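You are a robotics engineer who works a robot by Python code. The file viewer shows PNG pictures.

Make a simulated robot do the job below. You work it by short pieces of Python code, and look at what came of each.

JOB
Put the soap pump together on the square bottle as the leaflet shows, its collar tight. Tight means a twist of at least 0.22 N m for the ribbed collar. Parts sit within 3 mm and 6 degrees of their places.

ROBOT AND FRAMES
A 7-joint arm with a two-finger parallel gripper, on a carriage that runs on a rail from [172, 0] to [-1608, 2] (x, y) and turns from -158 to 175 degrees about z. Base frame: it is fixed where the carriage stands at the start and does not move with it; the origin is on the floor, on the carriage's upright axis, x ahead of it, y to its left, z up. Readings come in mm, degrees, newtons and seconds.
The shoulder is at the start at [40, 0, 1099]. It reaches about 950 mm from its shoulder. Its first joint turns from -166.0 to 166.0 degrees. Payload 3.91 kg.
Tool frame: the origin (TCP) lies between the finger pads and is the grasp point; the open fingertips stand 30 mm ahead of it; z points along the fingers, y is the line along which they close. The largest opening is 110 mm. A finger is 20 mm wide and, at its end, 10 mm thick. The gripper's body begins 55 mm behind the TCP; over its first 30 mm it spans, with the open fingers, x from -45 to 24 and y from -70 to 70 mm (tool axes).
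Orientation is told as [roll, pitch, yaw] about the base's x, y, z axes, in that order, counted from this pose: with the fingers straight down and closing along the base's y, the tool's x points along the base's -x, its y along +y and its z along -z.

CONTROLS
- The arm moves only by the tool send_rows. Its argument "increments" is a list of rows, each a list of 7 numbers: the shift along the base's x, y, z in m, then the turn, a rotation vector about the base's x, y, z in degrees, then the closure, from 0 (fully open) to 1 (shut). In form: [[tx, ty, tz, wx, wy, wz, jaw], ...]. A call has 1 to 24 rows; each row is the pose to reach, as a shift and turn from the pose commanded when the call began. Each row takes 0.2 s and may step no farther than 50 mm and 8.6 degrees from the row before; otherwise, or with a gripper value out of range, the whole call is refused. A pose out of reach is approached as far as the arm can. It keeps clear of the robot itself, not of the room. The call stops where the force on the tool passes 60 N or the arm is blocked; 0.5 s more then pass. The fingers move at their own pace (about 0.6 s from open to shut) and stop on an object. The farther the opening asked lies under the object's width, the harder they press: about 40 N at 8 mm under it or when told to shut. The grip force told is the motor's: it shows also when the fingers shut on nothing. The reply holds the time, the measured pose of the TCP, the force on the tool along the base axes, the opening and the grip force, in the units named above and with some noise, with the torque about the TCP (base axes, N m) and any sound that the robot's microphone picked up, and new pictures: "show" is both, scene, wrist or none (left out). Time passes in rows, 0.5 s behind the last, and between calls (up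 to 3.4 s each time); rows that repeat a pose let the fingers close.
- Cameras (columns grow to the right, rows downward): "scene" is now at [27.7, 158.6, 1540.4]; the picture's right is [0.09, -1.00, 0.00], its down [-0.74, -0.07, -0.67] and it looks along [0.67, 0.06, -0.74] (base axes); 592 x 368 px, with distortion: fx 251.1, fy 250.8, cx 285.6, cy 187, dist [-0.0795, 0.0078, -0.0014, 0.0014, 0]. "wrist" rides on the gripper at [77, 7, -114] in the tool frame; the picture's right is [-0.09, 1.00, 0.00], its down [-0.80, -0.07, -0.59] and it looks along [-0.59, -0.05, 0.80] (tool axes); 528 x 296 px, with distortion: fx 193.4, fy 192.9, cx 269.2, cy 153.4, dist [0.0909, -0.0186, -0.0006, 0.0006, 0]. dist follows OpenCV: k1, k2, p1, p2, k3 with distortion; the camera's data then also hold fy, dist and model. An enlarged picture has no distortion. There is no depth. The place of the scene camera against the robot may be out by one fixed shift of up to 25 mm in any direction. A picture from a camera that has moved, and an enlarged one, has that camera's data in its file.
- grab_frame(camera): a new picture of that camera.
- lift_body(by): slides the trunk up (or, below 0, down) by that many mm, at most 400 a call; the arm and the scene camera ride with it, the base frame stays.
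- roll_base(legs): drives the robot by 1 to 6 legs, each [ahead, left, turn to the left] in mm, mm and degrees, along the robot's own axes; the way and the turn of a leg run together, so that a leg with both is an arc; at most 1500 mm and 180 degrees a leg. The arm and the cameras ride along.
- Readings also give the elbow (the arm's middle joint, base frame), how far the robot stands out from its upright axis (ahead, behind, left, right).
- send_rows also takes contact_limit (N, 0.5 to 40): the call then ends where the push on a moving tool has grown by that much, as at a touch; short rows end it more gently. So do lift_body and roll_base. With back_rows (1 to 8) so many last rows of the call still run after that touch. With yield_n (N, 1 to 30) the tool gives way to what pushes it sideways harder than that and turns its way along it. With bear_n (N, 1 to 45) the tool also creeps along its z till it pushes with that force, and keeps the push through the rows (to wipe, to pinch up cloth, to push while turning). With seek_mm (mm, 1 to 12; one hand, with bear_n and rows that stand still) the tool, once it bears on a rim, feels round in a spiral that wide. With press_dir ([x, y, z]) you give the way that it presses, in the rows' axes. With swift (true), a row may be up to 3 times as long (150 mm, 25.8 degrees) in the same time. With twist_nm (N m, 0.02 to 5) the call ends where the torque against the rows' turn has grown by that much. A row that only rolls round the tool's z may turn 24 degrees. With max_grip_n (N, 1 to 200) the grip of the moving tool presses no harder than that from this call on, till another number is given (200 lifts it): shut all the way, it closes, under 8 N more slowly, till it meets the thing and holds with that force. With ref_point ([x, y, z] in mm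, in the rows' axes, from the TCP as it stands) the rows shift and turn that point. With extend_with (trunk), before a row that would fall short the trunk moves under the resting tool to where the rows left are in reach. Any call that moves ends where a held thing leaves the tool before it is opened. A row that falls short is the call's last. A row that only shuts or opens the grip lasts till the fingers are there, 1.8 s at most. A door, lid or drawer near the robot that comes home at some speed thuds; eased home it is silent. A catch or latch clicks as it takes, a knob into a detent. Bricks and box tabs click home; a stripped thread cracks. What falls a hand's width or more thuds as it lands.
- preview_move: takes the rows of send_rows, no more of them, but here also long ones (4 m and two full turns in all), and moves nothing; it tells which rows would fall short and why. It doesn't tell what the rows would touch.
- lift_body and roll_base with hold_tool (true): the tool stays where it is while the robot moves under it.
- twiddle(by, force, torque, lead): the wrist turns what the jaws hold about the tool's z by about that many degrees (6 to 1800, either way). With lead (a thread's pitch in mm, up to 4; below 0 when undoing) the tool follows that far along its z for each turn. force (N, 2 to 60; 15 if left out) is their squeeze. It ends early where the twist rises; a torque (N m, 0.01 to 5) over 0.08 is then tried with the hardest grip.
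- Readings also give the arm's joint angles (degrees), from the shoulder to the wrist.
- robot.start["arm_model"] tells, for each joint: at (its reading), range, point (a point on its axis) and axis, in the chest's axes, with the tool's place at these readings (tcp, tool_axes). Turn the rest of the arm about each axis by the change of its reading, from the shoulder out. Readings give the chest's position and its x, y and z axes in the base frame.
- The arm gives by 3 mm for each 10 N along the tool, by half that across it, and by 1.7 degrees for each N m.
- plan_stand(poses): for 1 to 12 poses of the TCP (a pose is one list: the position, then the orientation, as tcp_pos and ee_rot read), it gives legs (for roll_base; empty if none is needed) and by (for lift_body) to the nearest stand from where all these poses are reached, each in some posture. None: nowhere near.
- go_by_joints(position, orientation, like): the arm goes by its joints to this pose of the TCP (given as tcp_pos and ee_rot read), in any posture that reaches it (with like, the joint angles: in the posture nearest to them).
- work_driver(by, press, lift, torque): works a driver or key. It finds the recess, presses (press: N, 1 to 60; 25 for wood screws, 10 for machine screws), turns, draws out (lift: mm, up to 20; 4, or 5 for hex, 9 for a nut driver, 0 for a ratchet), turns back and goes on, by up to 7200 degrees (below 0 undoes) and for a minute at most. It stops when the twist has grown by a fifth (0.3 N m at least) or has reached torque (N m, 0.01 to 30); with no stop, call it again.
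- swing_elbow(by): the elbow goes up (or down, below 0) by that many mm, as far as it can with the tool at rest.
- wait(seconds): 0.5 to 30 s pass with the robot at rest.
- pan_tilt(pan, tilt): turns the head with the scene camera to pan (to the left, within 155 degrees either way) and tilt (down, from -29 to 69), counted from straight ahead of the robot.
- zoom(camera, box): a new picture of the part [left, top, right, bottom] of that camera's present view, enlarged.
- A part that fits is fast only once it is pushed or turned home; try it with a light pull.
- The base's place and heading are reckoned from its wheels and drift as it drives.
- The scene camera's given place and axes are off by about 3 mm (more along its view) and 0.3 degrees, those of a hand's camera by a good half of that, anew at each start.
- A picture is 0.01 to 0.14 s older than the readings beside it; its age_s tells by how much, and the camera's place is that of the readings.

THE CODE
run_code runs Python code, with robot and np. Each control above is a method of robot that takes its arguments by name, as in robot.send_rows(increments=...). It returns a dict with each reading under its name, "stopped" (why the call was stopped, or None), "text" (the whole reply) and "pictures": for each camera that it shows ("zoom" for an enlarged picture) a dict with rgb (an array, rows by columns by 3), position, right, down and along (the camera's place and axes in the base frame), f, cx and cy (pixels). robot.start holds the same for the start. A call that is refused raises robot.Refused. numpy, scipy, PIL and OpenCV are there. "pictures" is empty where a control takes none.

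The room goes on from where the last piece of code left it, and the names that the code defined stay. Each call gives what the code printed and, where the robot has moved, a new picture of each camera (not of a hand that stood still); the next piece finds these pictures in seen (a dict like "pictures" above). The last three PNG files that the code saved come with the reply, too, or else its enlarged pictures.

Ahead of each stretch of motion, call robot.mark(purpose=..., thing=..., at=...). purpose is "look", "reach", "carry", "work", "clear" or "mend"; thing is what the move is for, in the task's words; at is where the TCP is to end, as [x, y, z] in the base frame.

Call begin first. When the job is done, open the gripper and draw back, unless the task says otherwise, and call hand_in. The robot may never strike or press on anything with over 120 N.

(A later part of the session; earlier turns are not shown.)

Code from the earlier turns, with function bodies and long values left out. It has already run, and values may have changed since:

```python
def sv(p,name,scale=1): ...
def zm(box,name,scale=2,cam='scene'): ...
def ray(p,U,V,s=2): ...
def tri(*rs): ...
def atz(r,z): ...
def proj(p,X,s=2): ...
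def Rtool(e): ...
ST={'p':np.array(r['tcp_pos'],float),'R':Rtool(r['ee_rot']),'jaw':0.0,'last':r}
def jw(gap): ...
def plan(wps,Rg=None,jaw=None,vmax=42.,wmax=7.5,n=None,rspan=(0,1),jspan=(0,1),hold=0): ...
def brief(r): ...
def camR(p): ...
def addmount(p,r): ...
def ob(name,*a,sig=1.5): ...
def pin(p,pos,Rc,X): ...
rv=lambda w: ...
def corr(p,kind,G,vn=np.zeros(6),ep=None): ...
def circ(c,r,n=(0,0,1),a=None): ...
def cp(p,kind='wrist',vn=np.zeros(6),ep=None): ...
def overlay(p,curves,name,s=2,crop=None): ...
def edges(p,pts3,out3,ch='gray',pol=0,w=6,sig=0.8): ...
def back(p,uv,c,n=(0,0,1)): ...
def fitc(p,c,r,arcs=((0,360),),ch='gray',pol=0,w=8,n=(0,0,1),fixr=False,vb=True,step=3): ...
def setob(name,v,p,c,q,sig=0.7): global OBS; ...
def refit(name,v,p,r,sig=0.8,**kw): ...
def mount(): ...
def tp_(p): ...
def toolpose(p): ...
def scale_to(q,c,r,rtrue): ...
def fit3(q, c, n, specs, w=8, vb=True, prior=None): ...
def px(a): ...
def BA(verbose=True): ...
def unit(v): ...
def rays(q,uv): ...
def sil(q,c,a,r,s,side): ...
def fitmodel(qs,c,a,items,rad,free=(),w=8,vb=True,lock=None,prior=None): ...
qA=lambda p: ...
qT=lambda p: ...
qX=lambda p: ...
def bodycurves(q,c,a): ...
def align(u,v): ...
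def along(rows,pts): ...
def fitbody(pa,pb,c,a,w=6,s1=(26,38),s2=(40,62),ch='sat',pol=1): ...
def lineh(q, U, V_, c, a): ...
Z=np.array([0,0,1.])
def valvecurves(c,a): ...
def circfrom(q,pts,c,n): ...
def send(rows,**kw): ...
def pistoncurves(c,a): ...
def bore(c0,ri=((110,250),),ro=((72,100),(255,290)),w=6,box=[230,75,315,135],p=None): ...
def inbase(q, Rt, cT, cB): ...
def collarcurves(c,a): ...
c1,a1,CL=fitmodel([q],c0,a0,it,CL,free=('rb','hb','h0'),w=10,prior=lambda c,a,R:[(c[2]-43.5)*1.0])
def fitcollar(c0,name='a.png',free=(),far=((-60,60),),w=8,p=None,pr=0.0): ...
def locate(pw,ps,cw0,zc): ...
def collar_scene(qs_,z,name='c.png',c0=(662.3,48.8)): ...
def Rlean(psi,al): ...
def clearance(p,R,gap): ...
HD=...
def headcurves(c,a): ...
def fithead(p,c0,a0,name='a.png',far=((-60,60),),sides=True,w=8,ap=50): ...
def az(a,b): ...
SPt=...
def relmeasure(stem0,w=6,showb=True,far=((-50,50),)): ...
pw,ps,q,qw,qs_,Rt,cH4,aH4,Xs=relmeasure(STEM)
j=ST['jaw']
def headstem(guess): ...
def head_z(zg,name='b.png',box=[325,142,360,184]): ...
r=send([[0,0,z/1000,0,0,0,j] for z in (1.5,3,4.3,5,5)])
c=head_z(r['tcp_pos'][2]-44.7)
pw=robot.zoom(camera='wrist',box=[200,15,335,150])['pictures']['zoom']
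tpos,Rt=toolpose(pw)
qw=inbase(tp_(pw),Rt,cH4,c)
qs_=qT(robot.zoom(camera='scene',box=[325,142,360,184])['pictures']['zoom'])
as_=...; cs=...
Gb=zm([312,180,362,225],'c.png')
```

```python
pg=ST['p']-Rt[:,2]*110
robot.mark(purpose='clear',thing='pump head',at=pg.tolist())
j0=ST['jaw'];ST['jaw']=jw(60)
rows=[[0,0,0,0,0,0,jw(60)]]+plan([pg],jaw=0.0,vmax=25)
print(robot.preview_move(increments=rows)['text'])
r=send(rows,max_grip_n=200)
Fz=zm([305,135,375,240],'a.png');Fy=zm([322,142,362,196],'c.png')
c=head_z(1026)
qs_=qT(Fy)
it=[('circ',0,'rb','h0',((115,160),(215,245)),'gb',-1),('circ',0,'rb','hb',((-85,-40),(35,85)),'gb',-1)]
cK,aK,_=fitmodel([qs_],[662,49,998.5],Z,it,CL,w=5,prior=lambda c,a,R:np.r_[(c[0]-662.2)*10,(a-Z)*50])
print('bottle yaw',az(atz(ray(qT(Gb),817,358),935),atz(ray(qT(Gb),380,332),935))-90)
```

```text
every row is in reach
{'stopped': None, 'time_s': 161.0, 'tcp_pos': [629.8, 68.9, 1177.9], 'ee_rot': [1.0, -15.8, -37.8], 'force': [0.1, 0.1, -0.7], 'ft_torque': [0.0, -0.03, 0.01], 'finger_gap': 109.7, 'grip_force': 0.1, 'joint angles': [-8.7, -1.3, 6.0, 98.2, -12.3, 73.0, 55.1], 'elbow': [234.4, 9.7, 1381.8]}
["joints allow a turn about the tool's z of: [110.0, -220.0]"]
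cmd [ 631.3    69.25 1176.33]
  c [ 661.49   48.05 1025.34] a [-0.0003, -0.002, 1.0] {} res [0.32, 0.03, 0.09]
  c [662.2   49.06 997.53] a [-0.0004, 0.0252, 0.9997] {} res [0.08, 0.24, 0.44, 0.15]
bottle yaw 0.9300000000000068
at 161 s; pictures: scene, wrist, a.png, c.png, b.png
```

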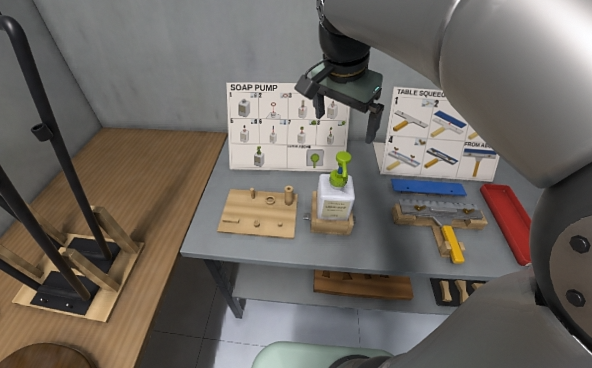

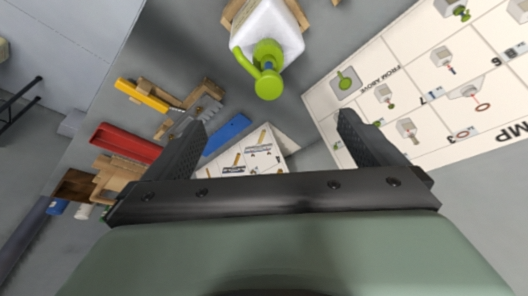

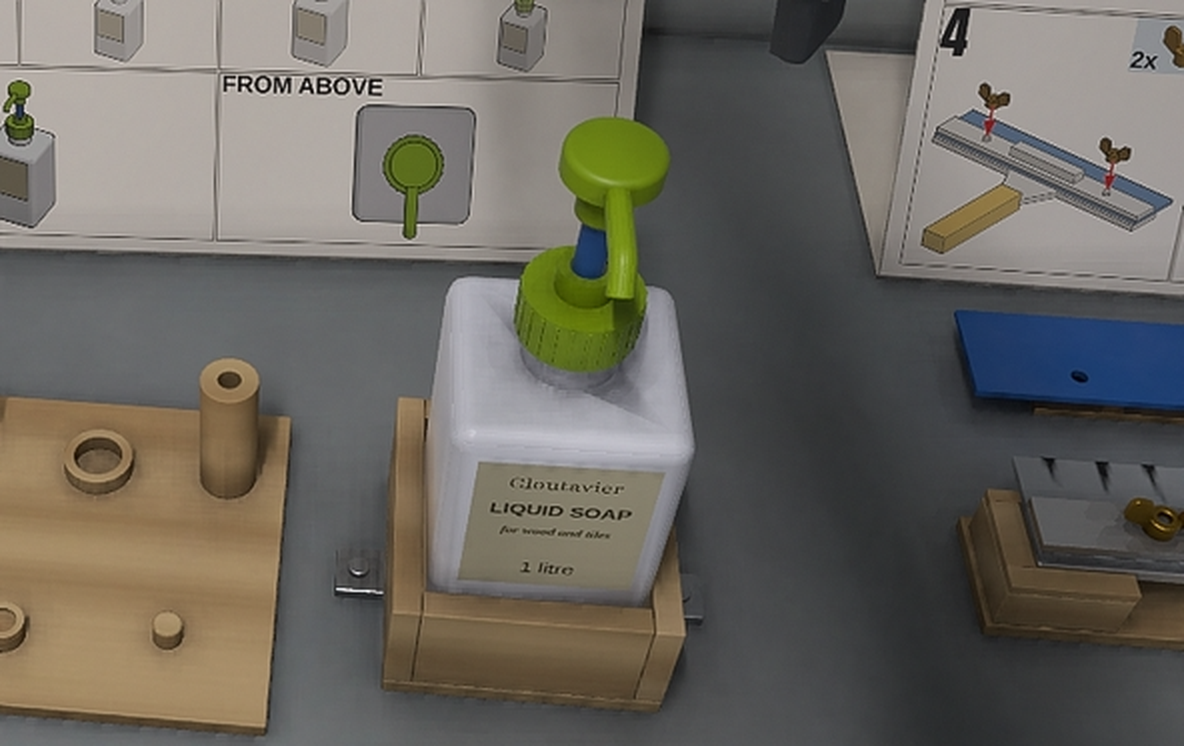

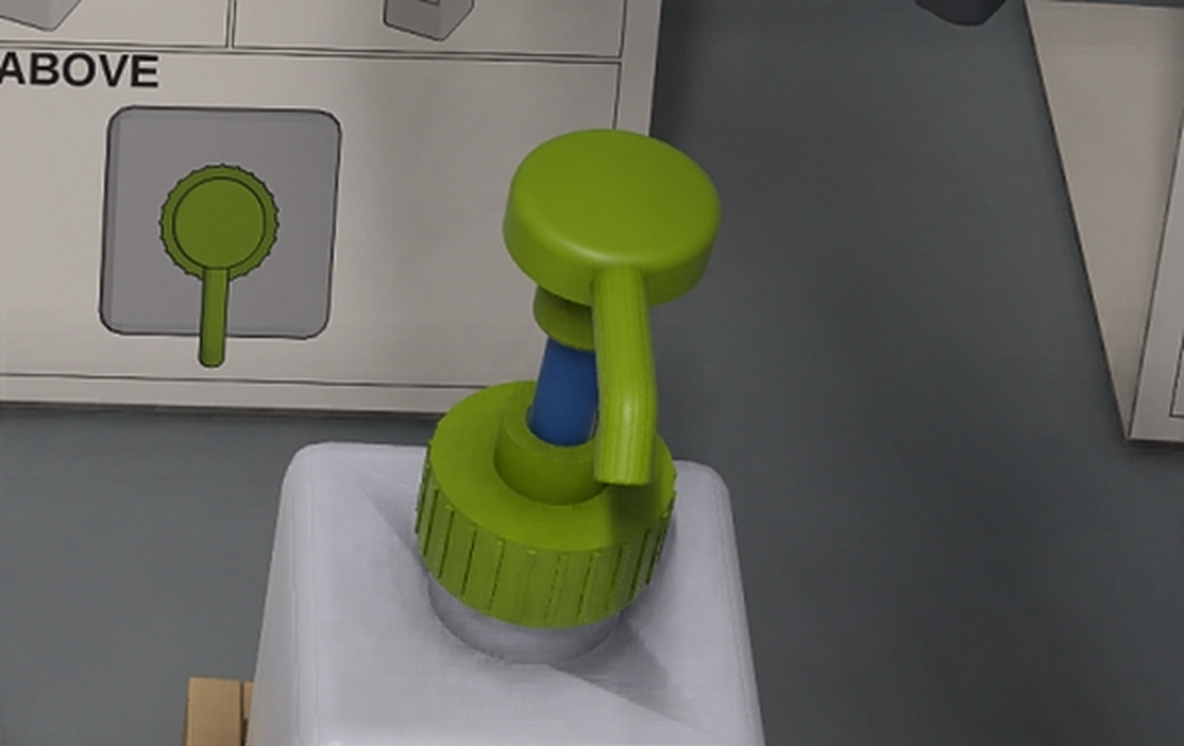

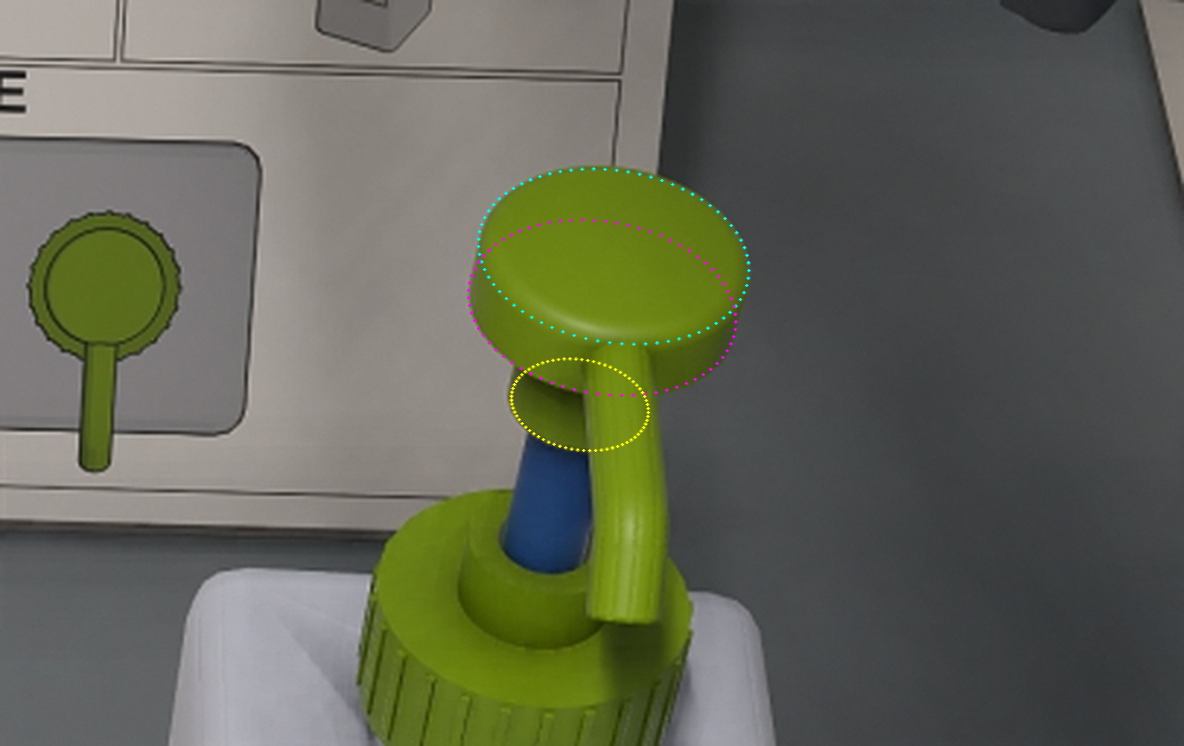

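```python
pw=robot.zoom(camera='wrist',box=[220,30,310,110])['pictures']['zoom'];tpos,Rt=toolpose(pw);q=tp_(pw);up=Rt.T@Z
c0=Rt.T@(np.array([661.5,48.2,1025.5])-tpos)
it=[('circ',0,'r','h1',((-80,80),),'gb',-1),('cyl',0,'r',19,25,(1,-1),'gb',-1)]
ch_,ah_,_=fitmodel([q],c0,up,it,HD,w=10,prior=lambda c,a,R:np.r_[(a-up)*5,(c-c0)@up*0.5]);print('head',tpos+Rt@ch_,'tilt',np.degrees((Rt@ah_)[:2]))
qw=inbase(q,Rt,ch_,c);qs_=qT(Fy)
cs,as_,_=fitmodel([qw,qs_],c+[0,0,23],[-1,0,-0.03],[('cyl',0,'r',24,42,(1,-1),'gb',-1),('cyl',1,'r',24,40,(1,-1),'gb',0)],SPt,w=5,prior=lambda c_,a,R:np.r_[(c_-c)[:2]*2])
print('spout az',az([0,0,0],as_)%360)
overlay(qw,[sil(qw,cs,as_,SPt['r'],np.arange(18,46,1),s)[0] for s in (1,-1)]+headcurves(c,Z),'a.png')
```

```text
c [  4.54  -1.12 159.14] a [-0.2275, -0.0003, -0.9738] {} res [0.03, 0.04, 0.07]
head [ 662.88   47.43 1024.8 ] tilt [-2.73  0.98]
  c [ 661.49   48.03 1049.28] a [-0.9926, -0.0249, -0.1185] {} res [0.15, 0.06, 0.13, 0.13]
spout az 181.44
at 161 s; pictures: a.png
```

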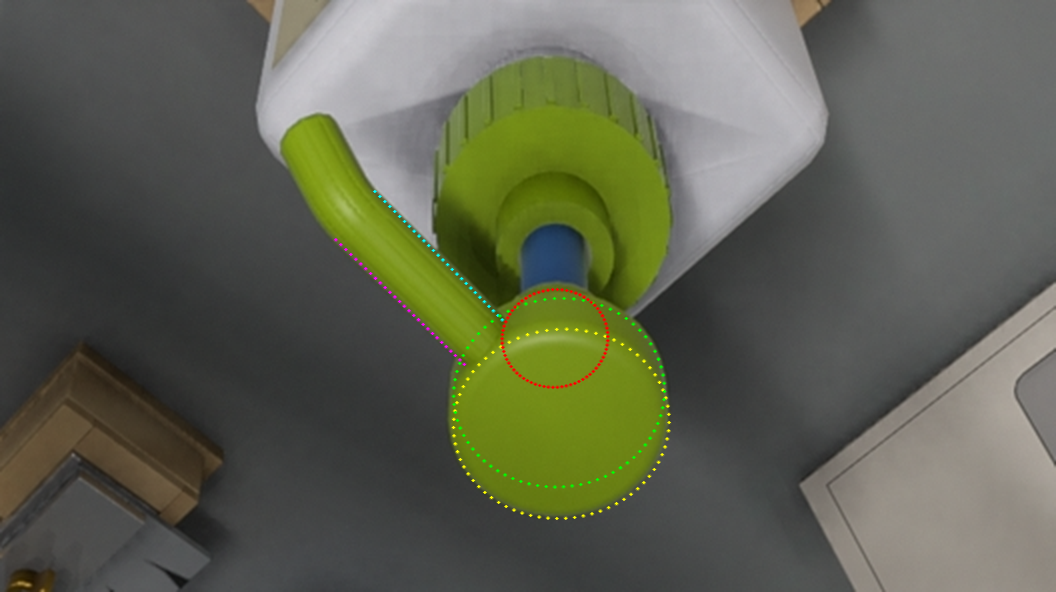

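Request:
hand_in()

```text
Handed in.
```

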